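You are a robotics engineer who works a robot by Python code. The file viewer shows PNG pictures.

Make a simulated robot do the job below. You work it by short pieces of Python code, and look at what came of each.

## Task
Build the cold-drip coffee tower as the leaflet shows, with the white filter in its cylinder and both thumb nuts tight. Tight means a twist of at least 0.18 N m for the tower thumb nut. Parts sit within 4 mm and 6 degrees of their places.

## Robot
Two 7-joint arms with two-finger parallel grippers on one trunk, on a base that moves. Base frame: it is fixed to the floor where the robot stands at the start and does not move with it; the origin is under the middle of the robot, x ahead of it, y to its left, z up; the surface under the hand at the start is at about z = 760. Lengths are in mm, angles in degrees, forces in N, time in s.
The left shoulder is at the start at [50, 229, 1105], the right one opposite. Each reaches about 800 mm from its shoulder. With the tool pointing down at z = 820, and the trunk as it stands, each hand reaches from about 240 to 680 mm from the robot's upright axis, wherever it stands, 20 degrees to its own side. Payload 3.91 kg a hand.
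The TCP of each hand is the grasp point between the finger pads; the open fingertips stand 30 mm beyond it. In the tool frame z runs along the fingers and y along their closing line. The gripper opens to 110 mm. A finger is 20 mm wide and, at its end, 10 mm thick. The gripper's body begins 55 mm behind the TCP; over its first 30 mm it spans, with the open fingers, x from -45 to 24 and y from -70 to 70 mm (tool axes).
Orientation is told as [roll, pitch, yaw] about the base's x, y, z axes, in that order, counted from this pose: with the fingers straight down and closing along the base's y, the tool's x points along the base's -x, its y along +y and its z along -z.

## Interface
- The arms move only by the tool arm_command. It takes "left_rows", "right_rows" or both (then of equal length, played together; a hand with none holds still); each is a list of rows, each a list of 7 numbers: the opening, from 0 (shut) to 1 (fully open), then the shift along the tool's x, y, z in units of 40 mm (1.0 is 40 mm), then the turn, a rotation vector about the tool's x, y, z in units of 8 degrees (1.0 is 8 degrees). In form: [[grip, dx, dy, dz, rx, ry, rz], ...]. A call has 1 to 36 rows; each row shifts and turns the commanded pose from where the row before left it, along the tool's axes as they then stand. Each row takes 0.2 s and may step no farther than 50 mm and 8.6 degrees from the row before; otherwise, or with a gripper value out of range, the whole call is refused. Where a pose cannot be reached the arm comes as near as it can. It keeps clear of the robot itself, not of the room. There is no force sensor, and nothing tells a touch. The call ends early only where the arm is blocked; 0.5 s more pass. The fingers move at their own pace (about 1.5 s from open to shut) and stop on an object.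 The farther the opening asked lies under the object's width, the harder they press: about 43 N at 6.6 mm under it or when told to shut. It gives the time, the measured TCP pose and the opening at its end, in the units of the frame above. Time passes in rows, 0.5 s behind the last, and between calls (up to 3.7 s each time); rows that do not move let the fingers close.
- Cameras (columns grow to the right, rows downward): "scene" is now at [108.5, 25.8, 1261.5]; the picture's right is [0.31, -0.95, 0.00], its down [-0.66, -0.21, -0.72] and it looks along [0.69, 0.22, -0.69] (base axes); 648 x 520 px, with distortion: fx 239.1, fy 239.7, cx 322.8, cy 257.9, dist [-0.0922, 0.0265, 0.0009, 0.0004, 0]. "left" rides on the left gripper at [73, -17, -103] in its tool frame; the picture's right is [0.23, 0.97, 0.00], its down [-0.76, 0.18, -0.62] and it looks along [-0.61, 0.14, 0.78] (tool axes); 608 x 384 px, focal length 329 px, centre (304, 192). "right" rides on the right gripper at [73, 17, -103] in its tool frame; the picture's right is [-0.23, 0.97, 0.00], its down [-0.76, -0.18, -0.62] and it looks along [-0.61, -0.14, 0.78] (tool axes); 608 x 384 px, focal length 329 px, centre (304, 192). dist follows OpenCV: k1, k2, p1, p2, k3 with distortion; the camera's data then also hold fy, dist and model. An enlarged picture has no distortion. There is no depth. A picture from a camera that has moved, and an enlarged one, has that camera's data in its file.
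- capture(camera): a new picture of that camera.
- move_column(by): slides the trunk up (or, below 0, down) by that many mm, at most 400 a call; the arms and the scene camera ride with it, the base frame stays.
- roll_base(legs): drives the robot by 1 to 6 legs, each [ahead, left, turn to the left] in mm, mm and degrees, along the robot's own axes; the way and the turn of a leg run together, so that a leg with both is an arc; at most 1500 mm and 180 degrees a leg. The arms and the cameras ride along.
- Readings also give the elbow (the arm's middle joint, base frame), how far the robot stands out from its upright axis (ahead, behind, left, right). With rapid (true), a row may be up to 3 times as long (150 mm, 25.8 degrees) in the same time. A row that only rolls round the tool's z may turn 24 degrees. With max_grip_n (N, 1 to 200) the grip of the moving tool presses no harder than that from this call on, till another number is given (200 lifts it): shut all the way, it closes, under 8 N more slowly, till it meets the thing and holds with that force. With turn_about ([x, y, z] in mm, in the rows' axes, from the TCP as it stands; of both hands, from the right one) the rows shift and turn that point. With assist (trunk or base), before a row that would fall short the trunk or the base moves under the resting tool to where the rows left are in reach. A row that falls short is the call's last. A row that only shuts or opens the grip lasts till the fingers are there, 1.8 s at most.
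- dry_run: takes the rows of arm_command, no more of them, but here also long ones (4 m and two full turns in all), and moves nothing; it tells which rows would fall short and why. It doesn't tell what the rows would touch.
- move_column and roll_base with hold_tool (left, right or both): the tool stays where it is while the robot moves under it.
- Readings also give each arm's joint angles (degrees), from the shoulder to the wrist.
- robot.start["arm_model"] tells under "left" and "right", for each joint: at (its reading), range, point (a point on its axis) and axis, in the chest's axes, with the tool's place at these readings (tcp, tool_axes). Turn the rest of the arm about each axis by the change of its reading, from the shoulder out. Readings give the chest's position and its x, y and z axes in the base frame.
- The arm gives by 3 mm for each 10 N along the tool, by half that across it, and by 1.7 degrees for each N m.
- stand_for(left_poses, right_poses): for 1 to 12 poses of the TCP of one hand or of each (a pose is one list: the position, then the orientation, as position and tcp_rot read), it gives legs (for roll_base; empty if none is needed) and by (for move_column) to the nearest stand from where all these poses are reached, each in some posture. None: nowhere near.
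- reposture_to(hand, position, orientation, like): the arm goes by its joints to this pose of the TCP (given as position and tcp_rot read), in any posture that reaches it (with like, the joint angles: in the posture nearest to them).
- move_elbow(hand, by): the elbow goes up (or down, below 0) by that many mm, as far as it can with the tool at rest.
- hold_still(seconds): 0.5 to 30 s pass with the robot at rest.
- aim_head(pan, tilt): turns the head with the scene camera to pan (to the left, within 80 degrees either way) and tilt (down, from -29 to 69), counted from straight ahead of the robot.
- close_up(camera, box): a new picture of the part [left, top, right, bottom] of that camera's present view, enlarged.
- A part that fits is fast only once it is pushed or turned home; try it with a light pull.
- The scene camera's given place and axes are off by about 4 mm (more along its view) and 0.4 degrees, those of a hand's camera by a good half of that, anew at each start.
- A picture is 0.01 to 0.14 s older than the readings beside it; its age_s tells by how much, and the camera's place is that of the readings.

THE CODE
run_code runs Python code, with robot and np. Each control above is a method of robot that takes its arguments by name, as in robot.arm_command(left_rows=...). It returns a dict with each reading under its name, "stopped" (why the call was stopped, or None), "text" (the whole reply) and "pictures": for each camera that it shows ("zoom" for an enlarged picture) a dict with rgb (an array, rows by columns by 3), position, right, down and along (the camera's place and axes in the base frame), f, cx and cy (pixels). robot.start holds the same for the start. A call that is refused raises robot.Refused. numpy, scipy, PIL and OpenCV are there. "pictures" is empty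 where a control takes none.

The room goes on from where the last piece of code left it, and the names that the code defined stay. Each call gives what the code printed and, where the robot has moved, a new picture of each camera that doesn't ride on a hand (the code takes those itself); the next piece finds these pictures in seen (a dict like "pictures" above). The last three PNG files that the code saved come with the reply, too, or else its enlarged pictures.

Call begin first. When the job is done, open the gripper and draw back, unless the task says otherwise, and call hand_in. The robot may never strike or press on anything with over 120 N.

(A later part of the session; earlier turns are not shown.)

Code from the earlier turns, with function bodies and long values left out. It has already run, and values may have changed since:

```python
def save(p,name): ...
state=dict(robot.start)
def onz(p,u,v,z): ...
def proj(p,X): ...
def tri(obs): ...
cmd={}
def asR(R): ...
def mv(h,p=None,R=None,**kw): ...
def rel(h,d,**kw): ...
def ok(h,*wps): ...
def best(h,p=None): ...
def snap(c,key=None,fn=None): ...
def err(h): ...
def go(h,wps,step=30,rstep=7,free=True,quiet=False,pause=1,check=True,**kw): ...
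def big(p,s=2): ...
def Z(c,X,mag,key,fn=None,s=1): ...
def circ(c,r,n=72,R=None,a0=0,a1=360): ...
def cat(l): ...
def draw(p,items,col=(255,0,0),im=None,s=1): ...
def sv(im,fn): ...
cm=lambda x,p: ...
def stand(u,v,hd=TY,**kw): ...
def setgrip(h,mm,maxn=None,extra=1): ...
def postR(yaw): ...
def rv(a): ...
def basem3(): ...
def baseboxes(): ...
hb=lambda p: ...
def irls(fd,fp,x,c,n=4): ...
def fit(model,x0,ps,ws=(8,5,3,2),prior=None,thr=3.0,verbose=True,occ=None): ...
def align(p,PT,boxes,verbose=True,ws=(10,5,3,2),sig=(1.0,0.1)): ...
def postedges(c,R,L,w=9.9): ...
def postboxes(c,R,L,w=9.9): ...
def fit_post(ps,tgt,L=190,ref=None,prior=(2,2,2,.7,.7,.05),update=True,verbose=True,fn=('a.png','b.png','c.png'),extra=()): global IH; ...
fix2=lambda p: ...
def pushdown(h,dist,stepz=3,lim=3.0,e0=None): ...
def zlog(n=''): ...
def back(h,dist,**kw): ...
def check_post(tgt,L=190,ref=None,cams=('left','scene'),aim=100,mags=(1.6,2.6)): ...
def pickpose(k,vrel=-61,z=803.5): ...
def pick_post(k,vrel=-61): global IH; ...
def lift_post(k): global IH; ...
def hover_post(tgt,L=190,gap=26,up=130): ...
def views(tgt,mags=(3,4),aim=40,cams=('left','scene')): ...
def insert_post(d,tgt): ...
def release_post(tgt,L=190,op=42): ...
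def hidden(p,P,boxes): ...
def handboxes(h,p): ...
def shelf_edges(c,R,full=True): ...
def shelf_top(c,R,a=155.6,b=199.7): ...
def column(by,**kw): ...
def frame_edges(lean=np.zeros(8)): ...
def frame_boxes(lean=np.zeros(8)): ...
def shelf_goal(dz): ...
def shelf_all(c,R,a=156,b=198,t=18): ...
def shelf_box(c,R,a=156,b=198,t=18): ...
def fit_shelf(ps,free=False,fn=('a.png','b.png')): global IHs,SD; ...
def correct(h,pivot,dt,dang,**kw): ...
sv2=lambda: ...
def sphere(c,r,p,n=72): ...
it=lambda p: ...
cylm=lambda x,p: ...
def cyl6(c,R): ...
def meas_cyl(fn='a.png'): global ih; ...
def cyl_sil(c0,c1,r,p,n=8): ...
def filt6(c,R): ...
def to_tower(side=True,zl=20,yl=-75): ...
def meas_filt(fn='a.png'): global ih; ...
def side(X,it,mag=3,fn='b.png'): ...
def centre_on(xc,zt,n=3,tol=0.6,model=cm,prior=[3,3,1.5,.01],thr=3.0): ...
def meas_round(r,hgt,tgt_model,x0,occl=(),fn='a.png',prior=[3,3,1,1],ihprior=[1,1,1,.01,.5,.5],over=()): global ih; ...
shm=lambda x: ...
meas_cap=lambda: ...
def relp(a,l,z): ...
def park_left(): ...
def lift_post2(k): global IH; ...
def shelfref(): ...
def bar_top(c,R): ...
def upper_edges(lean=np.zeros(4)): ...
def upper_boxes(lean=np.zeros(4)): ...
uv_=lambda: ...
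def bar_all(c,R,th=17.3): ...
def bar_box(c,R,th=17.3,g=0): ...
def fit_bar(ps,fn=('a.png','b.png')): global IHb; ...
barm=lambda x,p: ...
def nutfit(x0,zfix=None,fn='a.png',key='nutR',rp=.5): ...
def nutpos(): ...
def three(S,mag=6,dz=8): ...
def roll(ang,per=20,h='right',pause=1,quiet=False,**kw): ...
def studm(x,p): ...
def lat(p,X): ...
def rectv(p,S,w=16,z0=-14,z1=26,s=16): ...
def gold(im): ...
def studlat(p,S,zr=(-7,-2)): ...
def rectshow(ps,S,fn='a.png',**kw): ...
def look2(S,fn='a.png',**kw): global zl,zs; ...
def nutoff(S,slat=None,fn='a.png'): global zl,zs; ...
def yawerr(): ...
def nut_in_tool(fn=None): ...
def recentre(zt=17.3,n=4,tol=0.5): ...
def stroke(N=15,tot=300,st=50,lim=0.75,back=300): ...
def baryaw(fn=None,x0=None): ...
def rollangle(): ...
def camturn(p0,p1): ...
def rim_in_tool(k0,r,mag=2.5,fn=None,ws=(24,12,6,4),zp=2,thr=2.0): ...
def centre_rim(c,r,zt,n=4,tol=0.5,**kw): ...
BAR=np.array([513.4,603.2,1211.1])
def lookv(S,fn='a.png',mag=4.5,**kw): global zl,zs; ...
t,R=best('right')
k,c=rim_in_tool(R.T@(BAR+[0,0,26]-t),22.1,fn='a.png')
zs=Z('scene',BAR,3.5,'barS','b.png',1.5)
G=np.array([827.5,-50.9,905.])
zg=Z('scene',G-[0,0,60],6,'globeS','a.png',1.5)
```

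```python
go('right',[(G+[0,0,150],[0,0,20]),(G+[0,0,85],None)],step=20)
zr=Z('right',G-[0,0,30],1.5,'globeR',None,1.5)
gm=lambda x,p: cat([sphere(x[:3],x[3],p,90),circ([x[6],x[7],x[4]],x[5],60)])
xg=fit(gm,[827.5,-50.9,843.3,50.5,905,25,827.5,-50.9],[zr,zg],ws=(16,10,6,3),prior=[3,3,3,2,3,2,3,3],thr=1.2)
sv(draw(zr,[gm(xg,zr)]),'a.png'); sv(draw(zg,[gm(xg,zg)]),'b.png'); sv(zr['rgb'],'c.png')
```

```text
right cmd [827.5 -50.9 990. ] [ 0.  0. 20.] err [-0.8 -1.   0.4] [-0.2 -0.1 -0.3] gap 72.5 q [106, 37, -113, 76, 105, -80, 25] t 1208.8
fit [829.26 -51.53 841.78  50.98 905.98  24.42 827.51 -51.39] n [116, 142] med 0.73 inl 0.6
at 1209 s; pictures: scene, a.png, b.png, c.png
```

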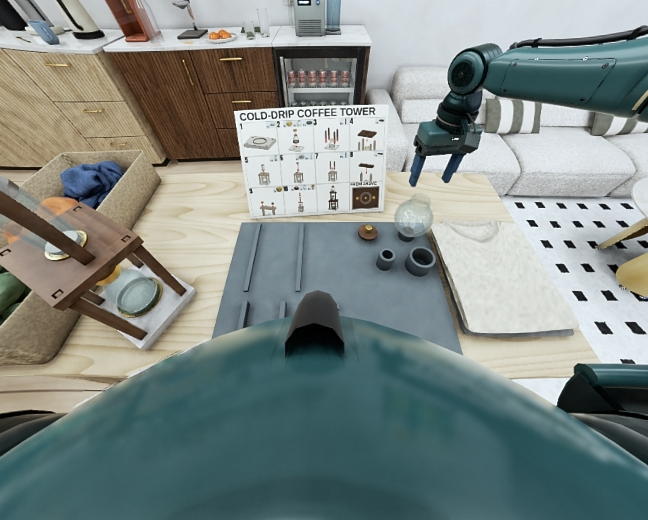

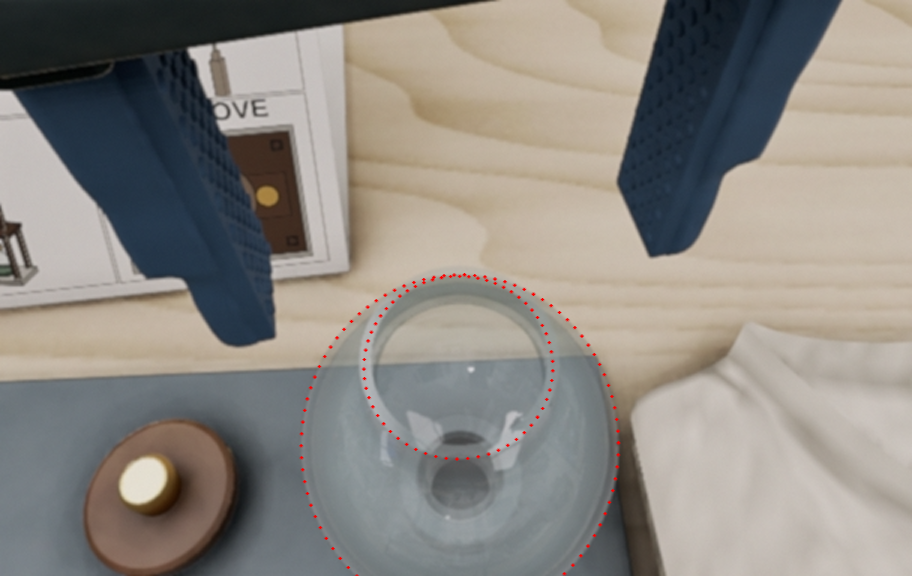

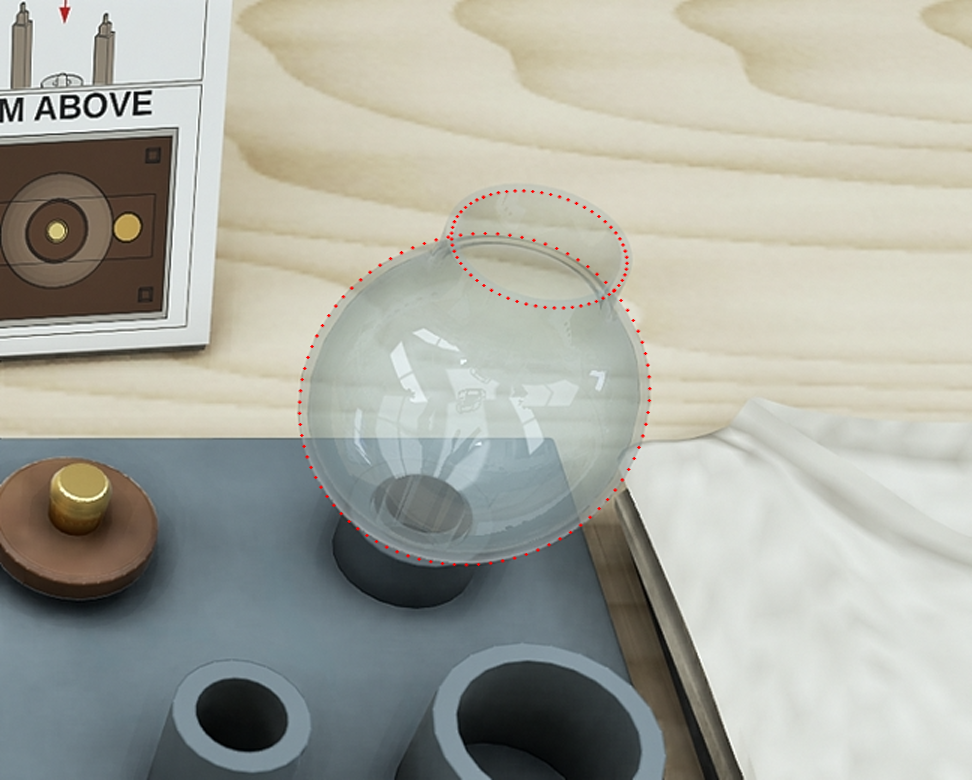

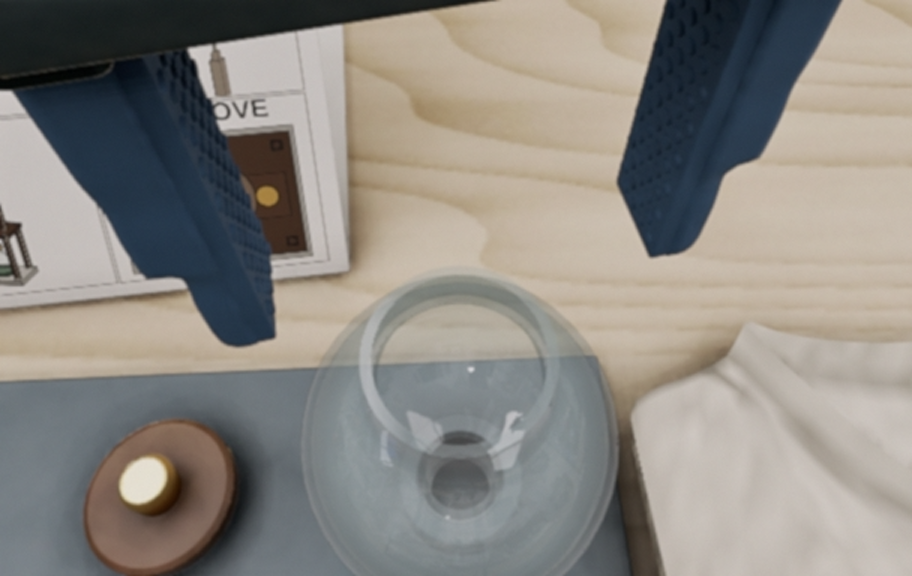

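```python
from scipy.optimize import least_squares
def ptfit(model,x0,obs,prior):
    x0=np.array(x0,float)
    def f(x):
        r=[]
        for p,pts in obs:
            U=proj(p,model(x,p)[0])
            for q in pts: r.append(np.min(np.linalg.norm(U-q,axis=1)))
        return np.r_[r,(x-x0)/prior]
    s=least_squares(f,x0,diff_step=None,x_scale=1.0); print('ptfit',s.x.round(2),np.abs(s.fun).round(1)); return s.x
X,_=tri([(zr,459.5,362),(zg,538,246)]); print(X,_)
xn=fit(cm,np.r_[X,25.5],[zr,zg],ws=(4,3,2),prior=[1,1,1,.5],thr=0.8)
sv(draw(zr,[circ(xn[:3],xn[3],40)]),'a.png'); sv(draw(zg,[circ(xn[:3],xn[3],40)]),'b.png')
```

```text
[827.12 -51.31 906.69] [0.51, 0.51]
fit [827.9  -51.09 907.11  25.85] n [31, 70] med 0.24 inl 0.86
at 1209 s; pictures: a.png, b.png
```

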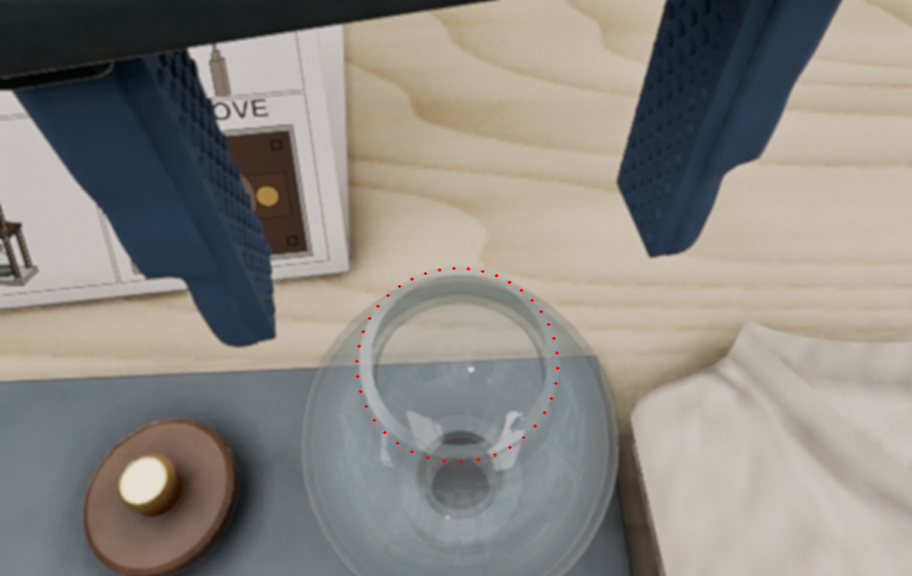

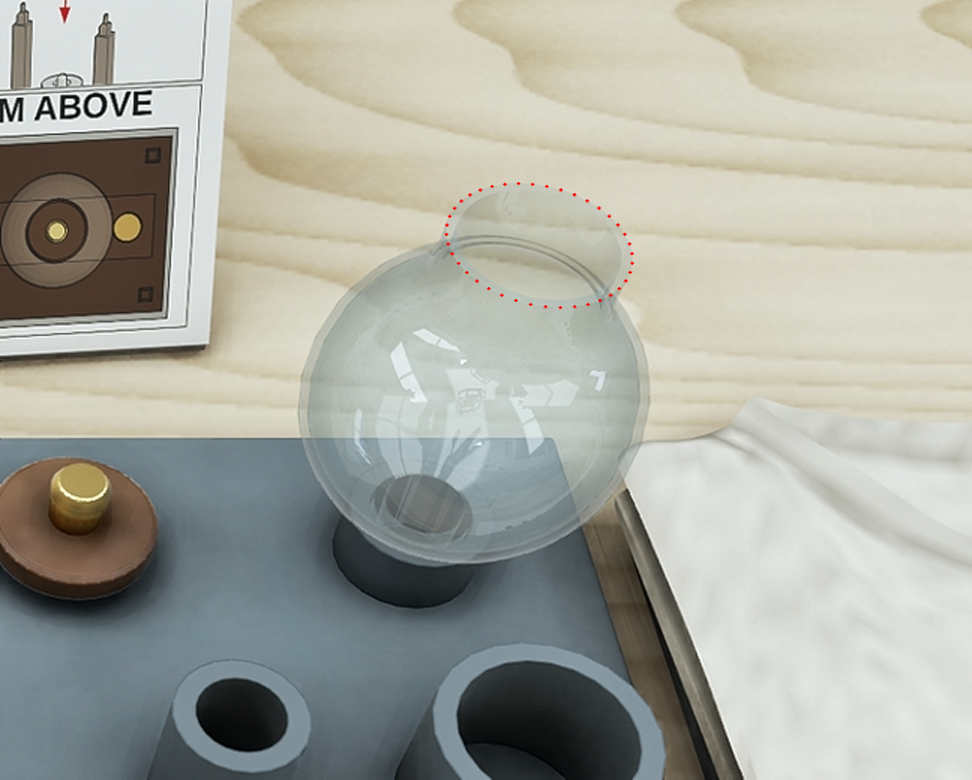

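```python
GN=np.array([827.7,-51.2,907.])
mv('right',GN+[0,0,40],step=12)
mv('right',GN+[0,0,15],step=5,pause=2)
def neck_in_tool(c,fn='a.png',pr=1.5):
    z=Z('right',c,2,'neckR',None,1.5); t,R=z['tool']
    m=lambda x,p: cat([circ(x[:3],25.8,72),circ(x[:3],23,72)])
    x=fit(m,c,[z],prior=[pr,pr,1],ws=(7,5,3),thr=0.8); k=R.T@(x-t); print('neck in tool',k.round(2))
    sv(np.hstack([draw(z,[circ(x,25.8,36),circ(x,23,36)])]),fn); return k,x,z
k,c,z=neck_in_tool(GN); sv(z['rgb'],'b.png')
zg2=Z('scene',G-[0,0,40],6,'globeS2','c.png',1.5)
```

```text
right cmd [827.7 -51.2 947. ] [-0.1 -0.  19.8] err [ 0.8 -0.1  1. ] [-0.1 -0.2 -0.1] gap 72.5 q [101, 36, -114, 76, 103, -75, 26] t 1210.0
right cmd [827.7 -51.2 922. ] [-0.2 -0.1 19.8] err [ 0.6 -1.7  0. ] [-0.1 -0.  -0.1] gap 72.5 q [98, 36, -114, 75, 102, -73, 26] t 1211.6
fit [827.63 -50.98 906.9 ] n [70] med 0.9 inl 0.54
neck in tool [-0.24  1.88 15.11]
at 1212 s; pictures: scene, a.png, b.png, c.png
```

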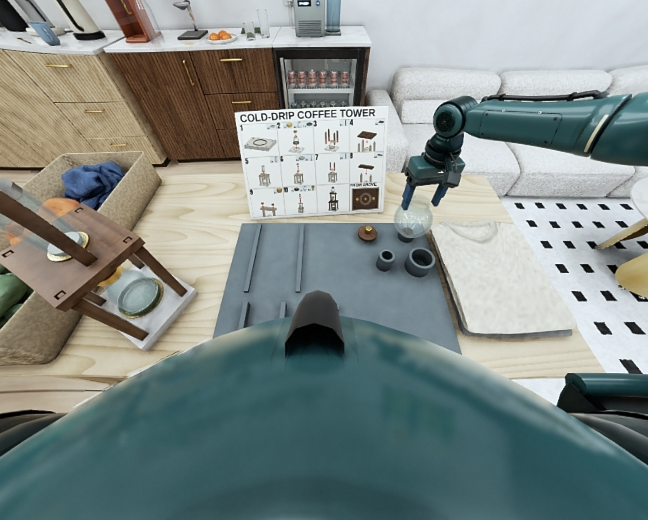

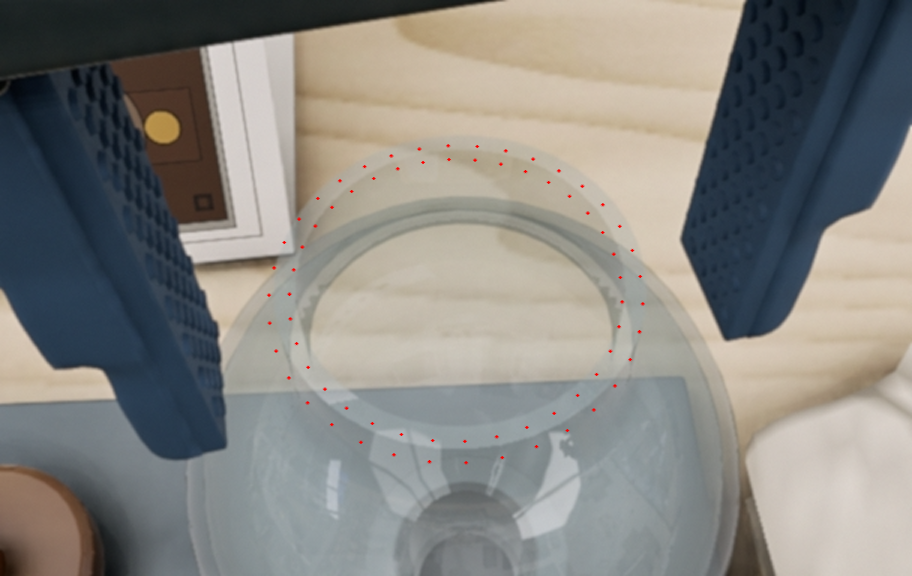

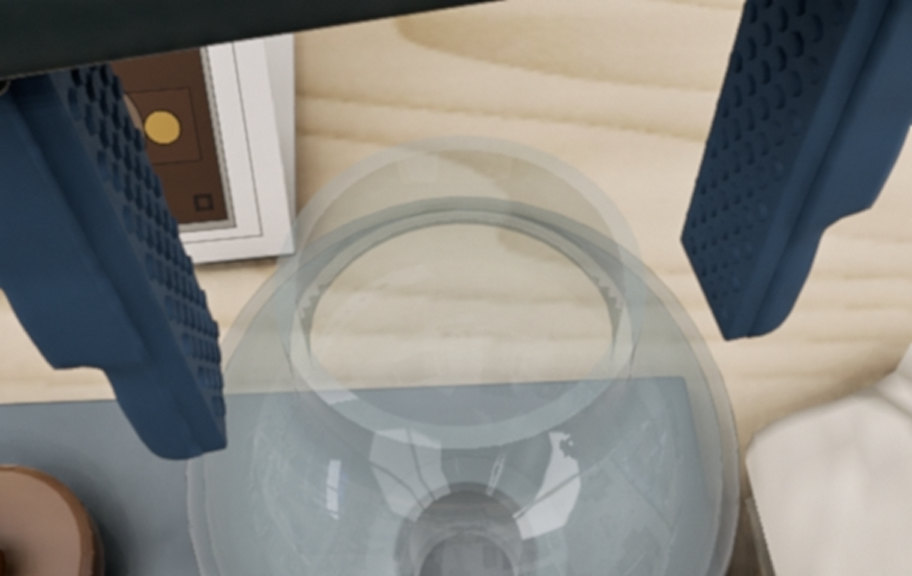

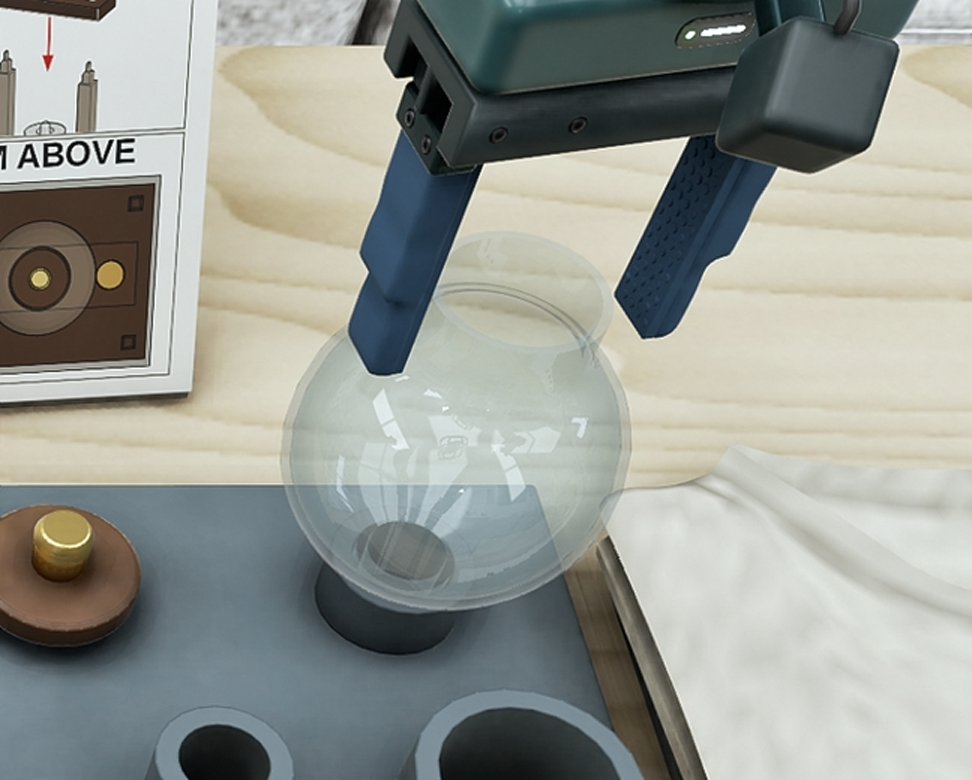

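```python
c0=onz(z,463.5,288,907.); t,R=z['tool']
m=lambda x,p: cat([circ(x[:3],x[3],72),circ(x[:3],x[4],72)])
x=fit(m,np.r_[c0,25.5,23],[z],prior=[1.5,1.5,.3,.5,.5],ws=(6,4,3),thr=0.4); print(R.T@(x[:3]-t))
xs=fit(lambda x,p:sphere(x[:3],x[3],p,120),[828.5,-51.5,843,50.5],[z,zg2],prior=[2,2,2,.5],ws=(10,6,3),thr=0.8); print(R.T@(xs[:3]-t))
sv(draw(z,[circ(x[:3],x[3],36),circ(x[:3],x[4],36),sphere(xs[:3],xs[3],z,60)]),'a.png')
sv(draw(zg2,[circ(x[:3],x[3],36),sphere(xs[:3],xs[3],zg2,60)]),'b.png')
```

```text
fit [827.   -51.9  906.98  25.25  23.14] n [103] med 1.23 inl 0.38
[ 0.67  1.22 15.03]
fit [829.56 -51.59 841.94  51.1 ] n [70, 100] med 0.72 inl 0.66
[-1.72  0.89 80.08]
at 1212 s; pictures: a.png, b.png
```

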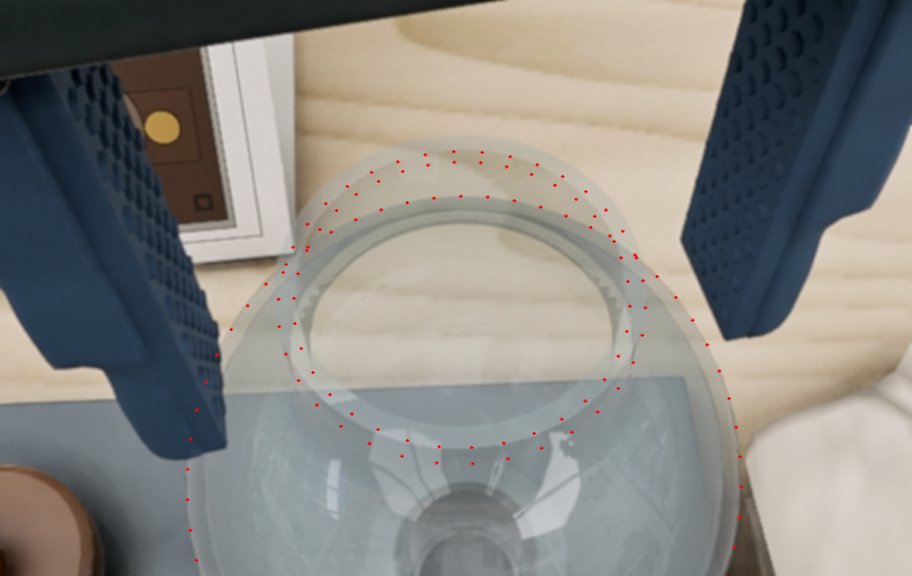

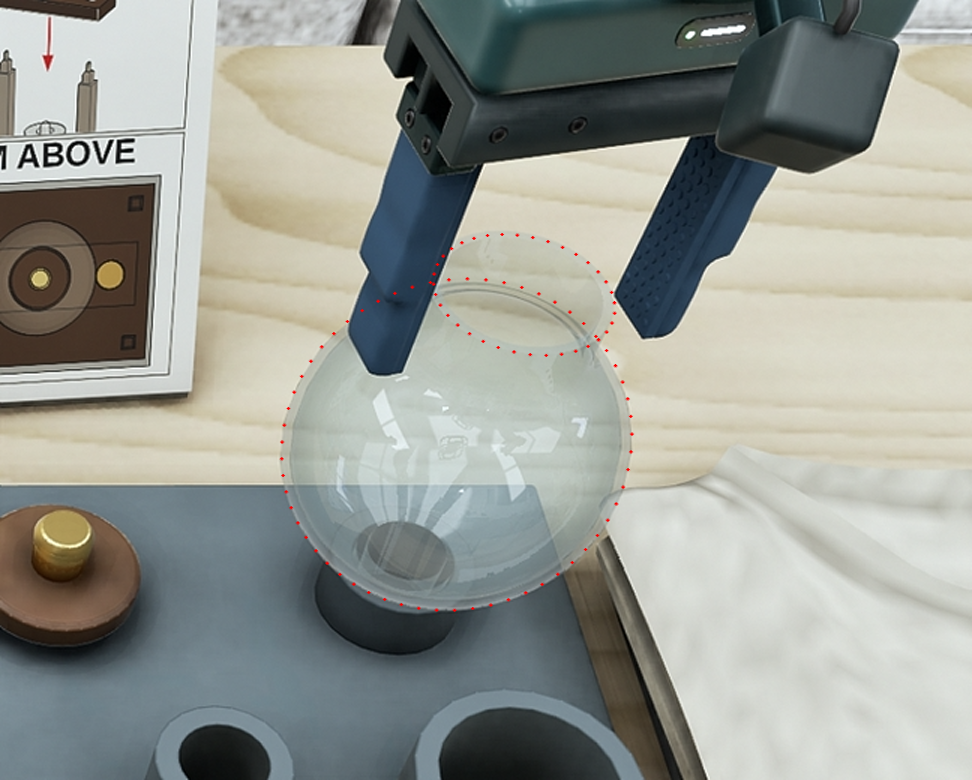

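```python
mm=lambda x,p: circ(x[:3],x[3],1440)
xn=ptfit(mm,[829,-51.5,907,25.5],[(z,[(467,136),(297,215),(600,190),(281,320),(455,449),(350,163),(636,252)]),(zg2,[(502,231),(613,305),(545,353),(580,255)])],np.array([5,5,5,2]))
print(R.T@(xn[:3]-t))
sv(draw(z,[circ(xn[:3],xn[3],36),circ(xn[:3],xn[3]-2.5,36)]),'a.png'); sv(draw(zg2,[circ(xn[:3],xn[3],36)]),'b.png')
```

```text
ptfit [831.   -50.98 904.96  26.18] [0.1 1.6 0.2 4.1 2.1 3.3 2.1 2.4 2.  0.3 0.2 0.4 0.1 0.4 0.3]
[-3.4   0.75 17.07]
at 1212 s; pictures: a.png, b.png
```

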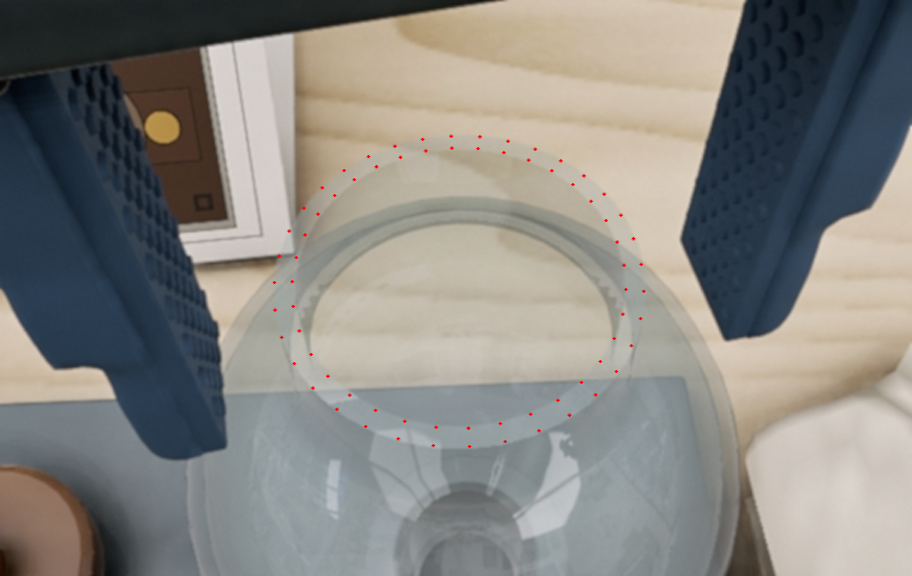

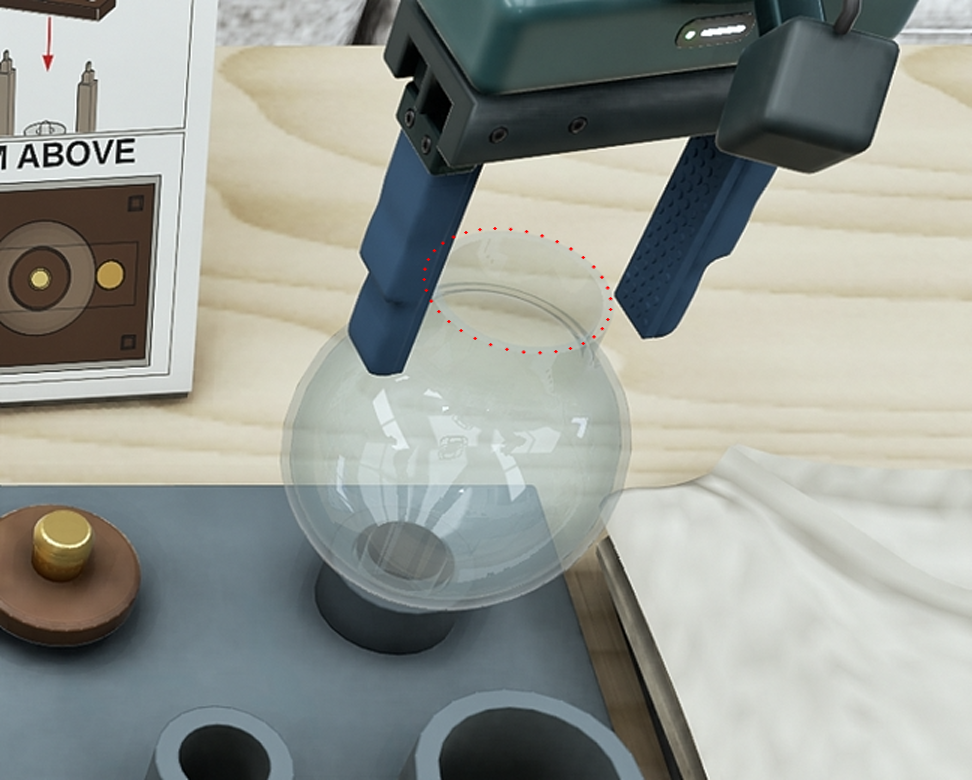

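```python
rel('right',cmd['right'][1]@np.array([-1.5,0.6,0.5]),free=False,pause=2)
setgrip('right',58,20,0)
z=Z('right',GN,2,'neckR','a.png',1.5)
setgrip('right',0,20,1)
z0=Z('right',GN,2,'neckR0','b.png',1.5); print(err('right'))
```

```text
right cmd [829.1 -50.6 921.5] [-0.2 -0.1 19.8] err [-0.  -0.6  0.4] [-0.  -0.1 -0.1] gap 72.5 q [98, 36, -114, 75, 102, -73, 26] t 1212.3
right cmd [829.1 -50.6 921.5] [-0.2 -0.1 19.8] err [ 0.  -0.6  0.3] [-0.  -0.1 -0.1] gap 57.9 q [98, 36, -114, 75, 102, -73, 26] t 1213.3
right cmd [829.1 -50.6 921.5] [-0.2 -0.1 19.8] err [-0.  -0.6  0.4] [-0.  -0.1 -0.1] gap 50.7 q [98, 36, -114, 75, 102, -73, 26] t 1214.3
(array([-0.04, -0.55,  0.38]), array([-0.03, -0.06, -0.07]))
at 1214 s; pictures: scene, a.png, b.png
```

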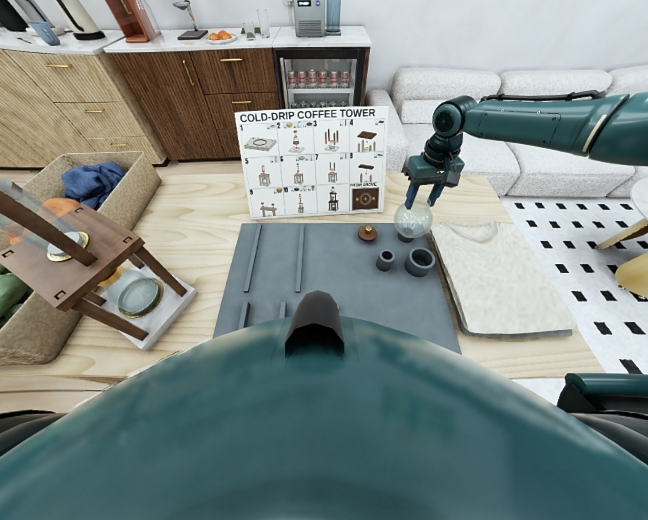

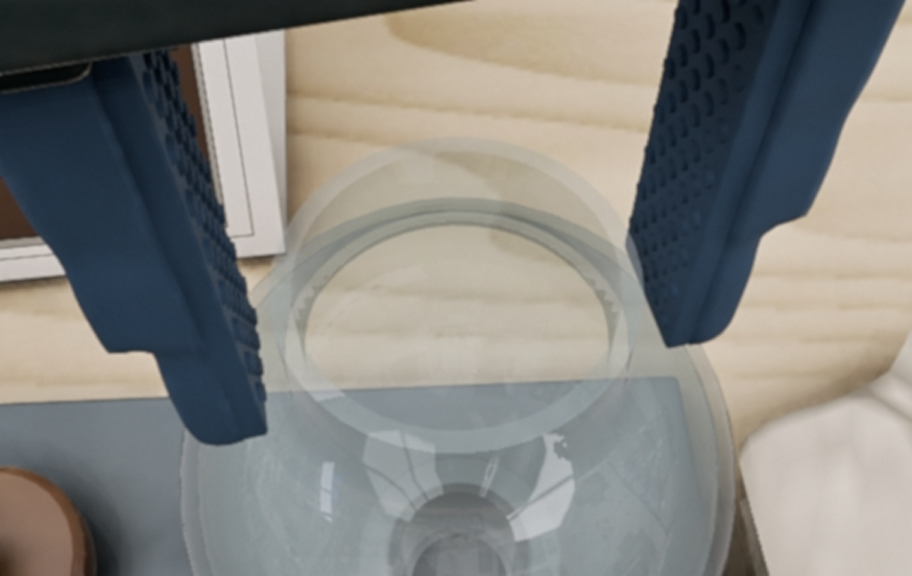

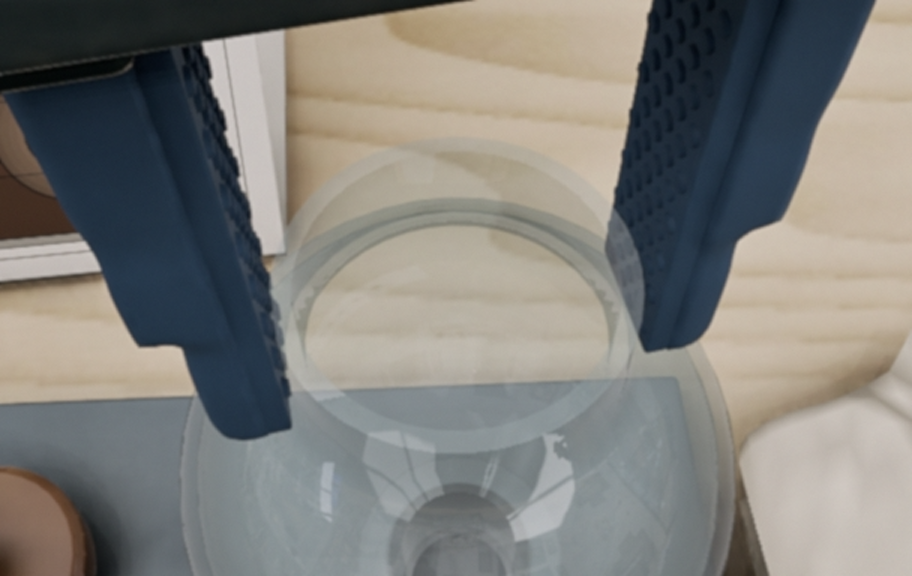

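```python
pa=snap('right')
rel('right',[0,0,12],step=3,free=False); pb=snap('right'); print(state['right_finger_gap'])
rel('right',[0,0,38],step=6); pc=snap('right'); print(state['right_finger_gap'])
sv(np.vstack([big(p,2)['rgb'][30:480,330:900] for p in(pa,pc)]),'a.png')
t,R=best('right'); z=Z('scene',t-[0,0,80],5,'gl','b.png',1.5)
```

```text
right cmd [829.1 -50.6 933.5] [-0.2 -0.1 19.8] err [ 0.8 -0.6 -0.1] [-0.1 -0.1 -0.1] gap 50.7 q [99, 36, -114, 75, 102, -74, 26] t 1215.6
50.7
right cmd [829.1 -50.6 971.5] [-0.2 -0.1 19.8] err [-0.3  1.1 -0.2] [ 0.  -0.1 -0.1] gap 50.7 q [104, 36, -114, 76, 105, -78, 25] t 1217.3
50.7
at 1217 s; pictures: scene, a.png, b.png
```

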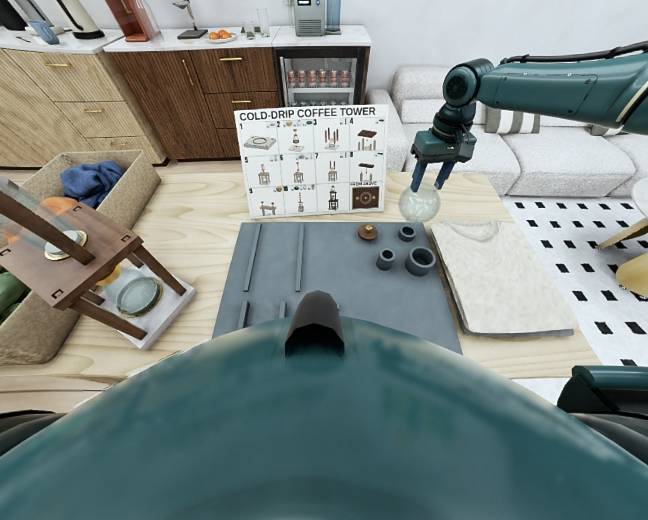

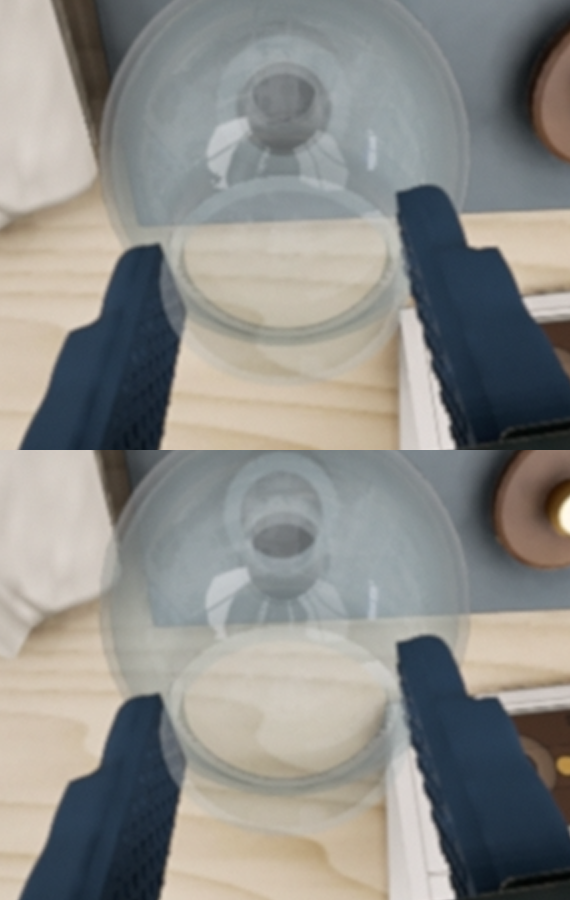

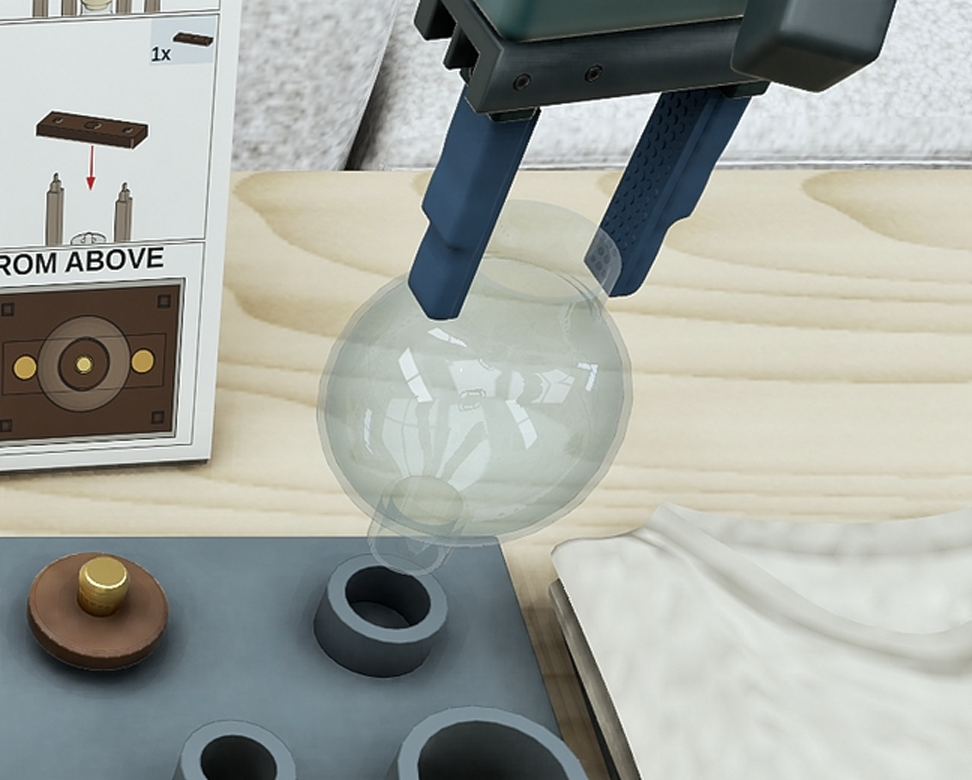

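```python
go('right',[(cmd['right'][0]+[0,0,80],None),([720,60,1200],[0,0,30]),([672,125,1300],[0,0,30])],step=18)
column(108)
print(cmd['right'][0],state['right_joint angles'],state['right_finger_gap'])
pd_=snap('right')
sv(np.vstack([big(p,2)['rgb'][30:480,330:900] for p in(pc,pd_)]),'a.png')
t,R=best('right'); z=Z('scene',t-[0,0,90],3,'gl','b.png',1.5)
```

```text
right cmd [ 672.  125. 1300.] [ 0.  0. 30.] err [ 1.6 -0.9 -1.2] [-0.1  0.1 -0. ] gap 50.7 q [134, 12, -96, 66, 129, -110, 38] t 1222.9
[240.3, 99.2, 1274.2] [-493.0, 10.0]
[ 672.55  124.29 1407.57] [134.0, 12.1, -96.3, 66.1, 129.3, -109.7, 37.9] 50.7
at 1225 s; pictures: scene, a.png, b.png
```

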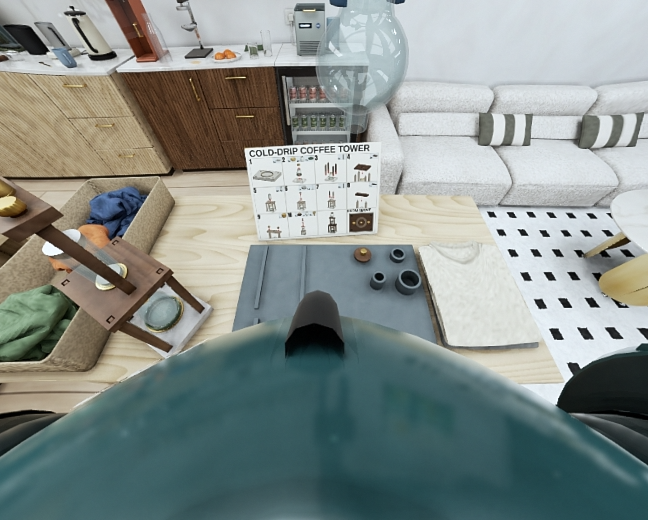

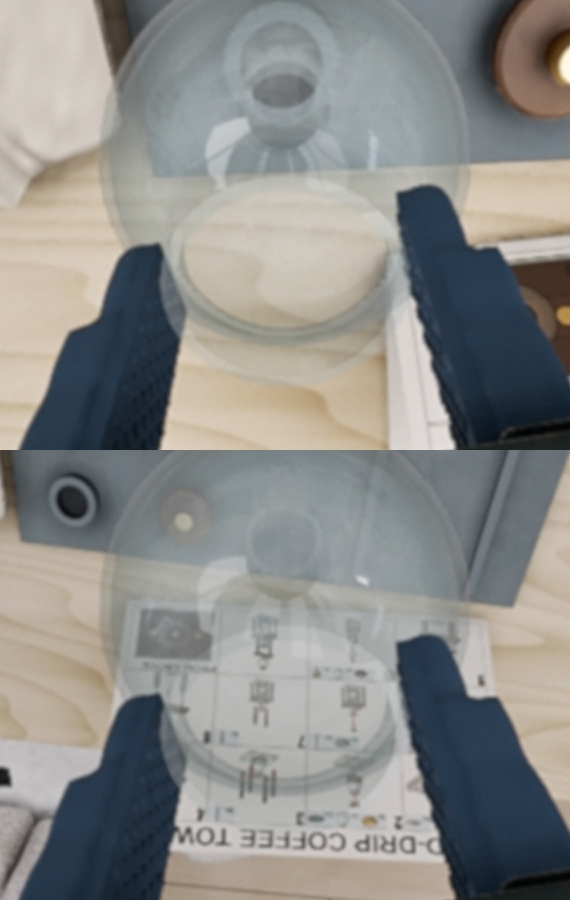

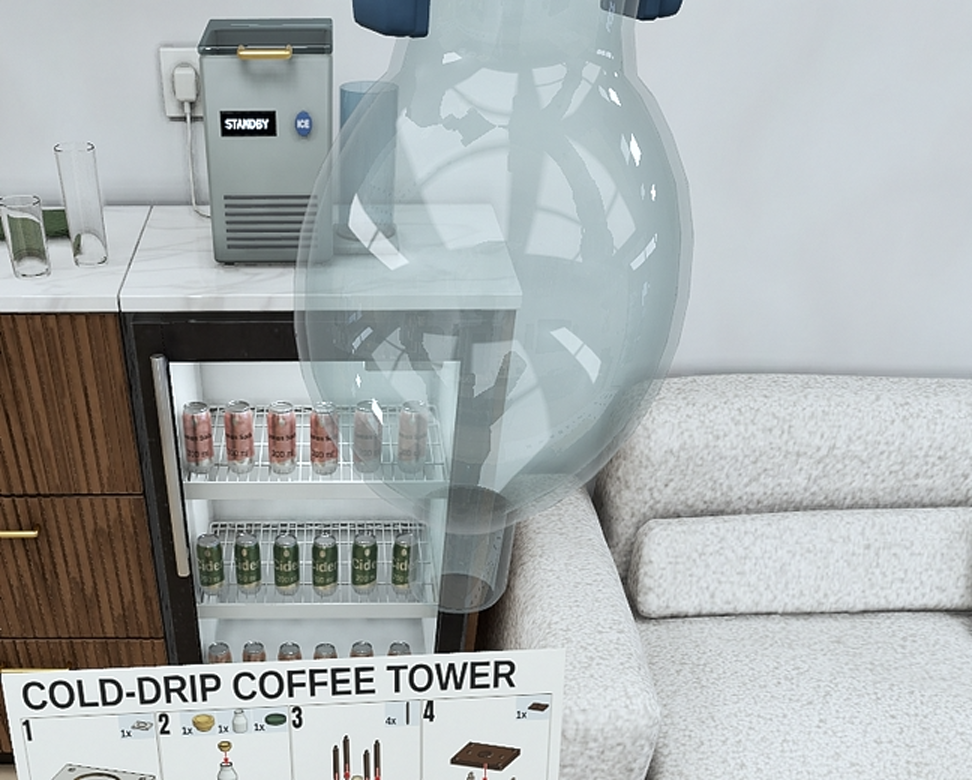

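```python
stand(180,430)
print(cmd['right'][0],state['right_finger_gap'])
mv('left',[330,900,1280],[0,-35,-58])
mv('left',[365,790,1285],[0,-50,-65])
VR=np.array([513.7,603.3,1237.0])
mv('right',[cmd['right'][0][0],cmd['right'][0][1],1410],[0,0,30])
mv('right',[VR[0],VR[1],1408],[0,0,30],step=12,pause=2)
lookv(VR,w=30,z0=-30,z1=60,s=10); sv(zs['rgb'],'b.png')
p=snap('right'); save(big(p,2),'c.png')
```

```text
[110.6, 453.8, 9.4] [110.4, 456.1, 1272.8] [479.0, 295.0, 742.0, 340.0] None
stand uv [ 181.    432.96 1272.8 ]
[ 542.67  480.32 1407.01] 50.7
left cmd [ 330.  900. 1280.] [  0. -35. -58.] err [-1.1 -0.5 -0. ] [-0.   0.1 -0.4] gap 109.8 q [68, 110, -43, 112, 137, -91, -53] t 1232.7
left cmd [ 365.  790. 1285.] [  0. -50. -65.] err [ 0.2 -0.1 -0.4] [0.  0.1 0.1] gap 109.8 q [70, 103, -44, 124, 145, -74, -47] t 1234.0
right cmd [ 542.7  480.3 1410. ] [ 0.  0. 30.] err [ 0.6 -0.1 -0.2] [-0.   0.2  0. ] gap 50.7 q [134, 12, -96, 65, 129, -110, 38] t 1234.5
right cmd [ 513.7  603.3 1408. ] [ 0.  0. 30.] err [-0.2  0.  -0.2] [ 0.  -0.3  0. ] gap 50.7 q [133, -11, -94, 43, 129, -111, 39] t 1237.3
lat [-0.8  -0.59  0.  ] [ 0.41 -0.91  0.  ]
at 1237 s; pictures: scene, a.png, b.png, c.png
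```

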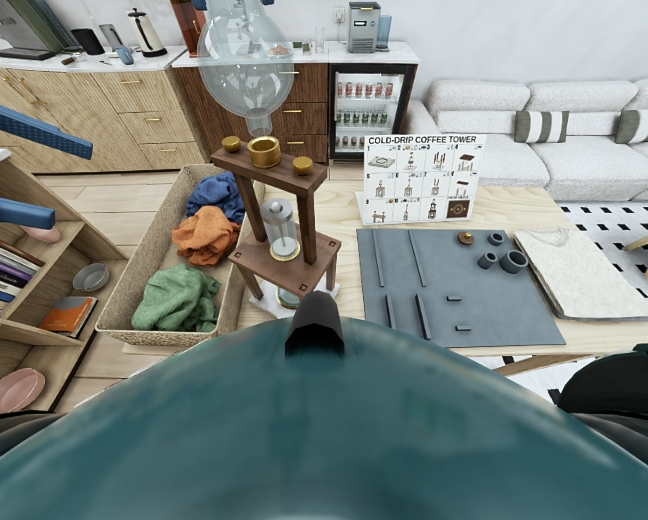

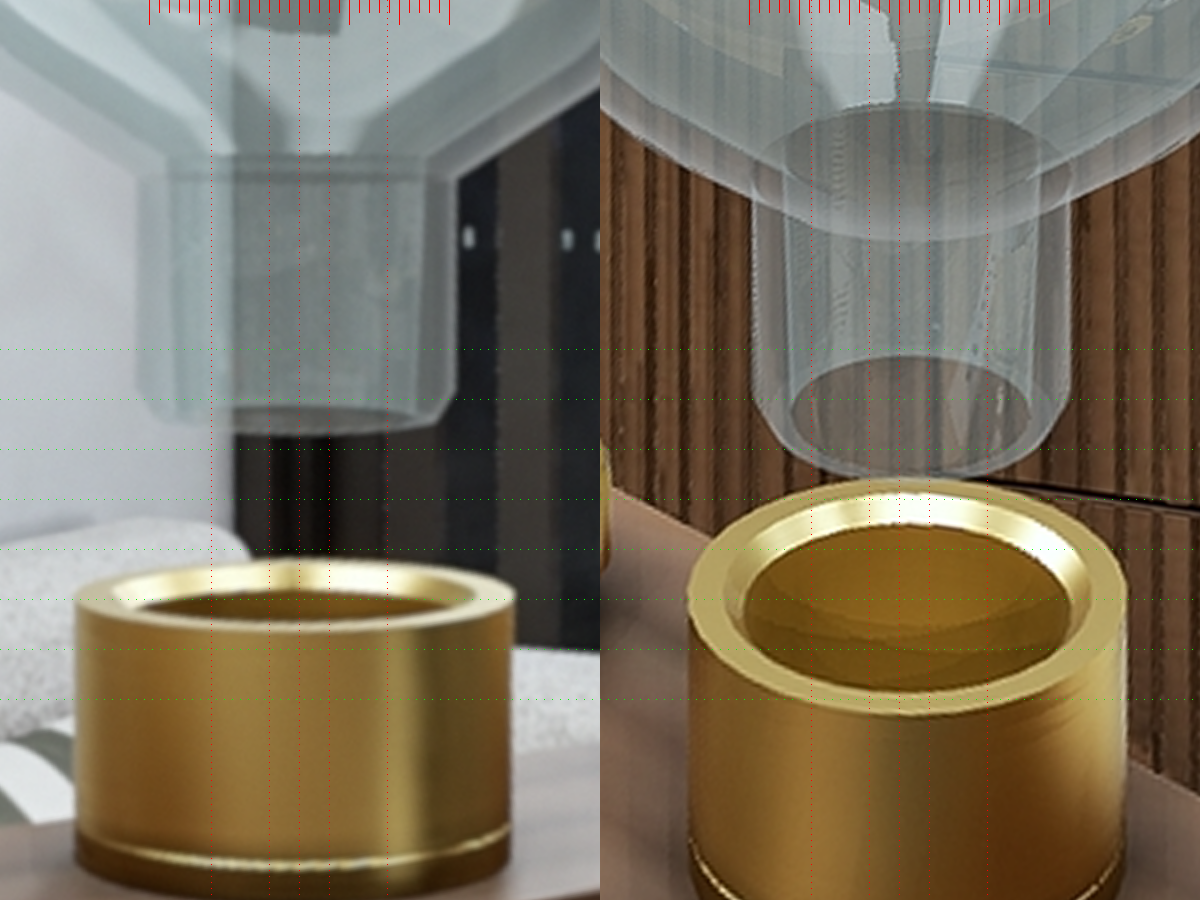

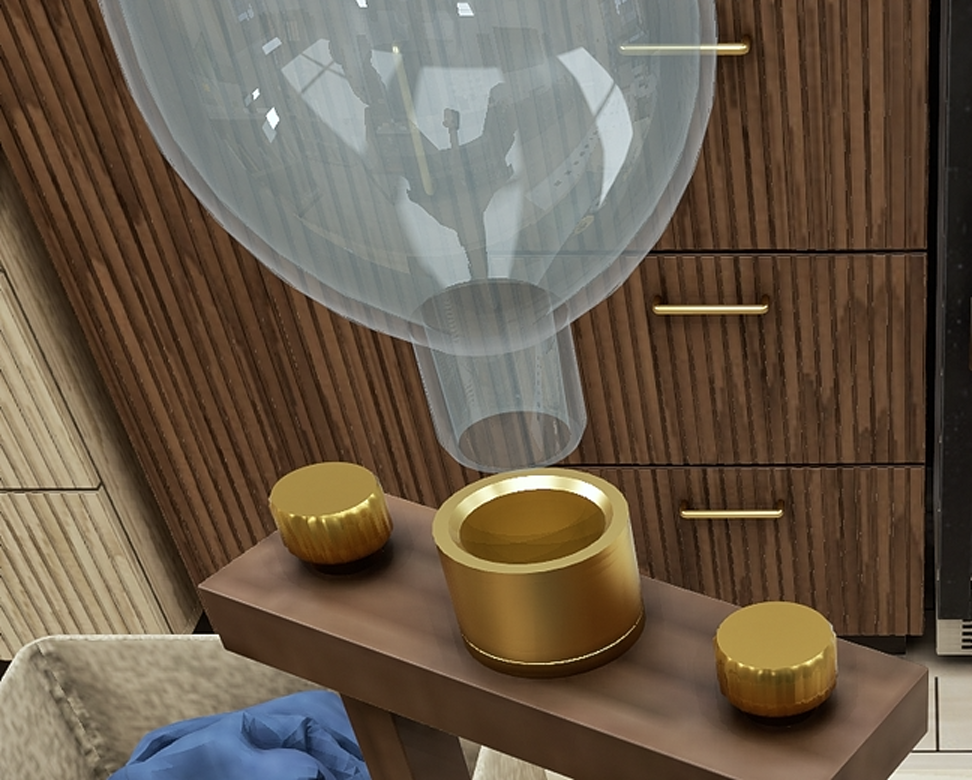

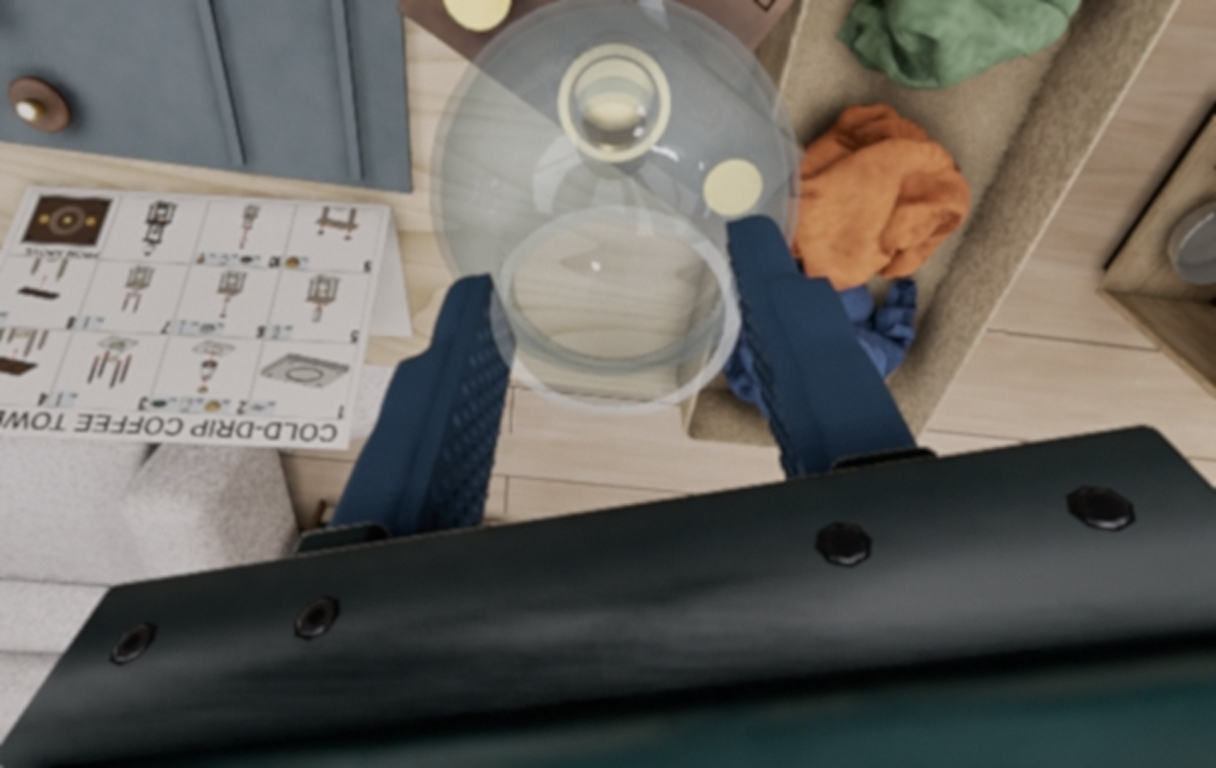

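```python
rel('right',[0,0.3,-15],step=4,pause=2)
lookv(VR,w=30,z0=-30,z1=60,s=10)
```

```text
right cmd [ 513.6  603.6 1392.9] [-0.  -0.1 30. ] err [-0.3  0.4 -0.2] [-0.1 -0.2 -0.1] gap 50.7 q [132, -10, -94, 48, 129, -109, 41] t 1238.6
lat [-0.8  -0.59  0.  ] [ 0.41 -0.91  0.  ]
at 1239 s; pictures: scene, a.png
```

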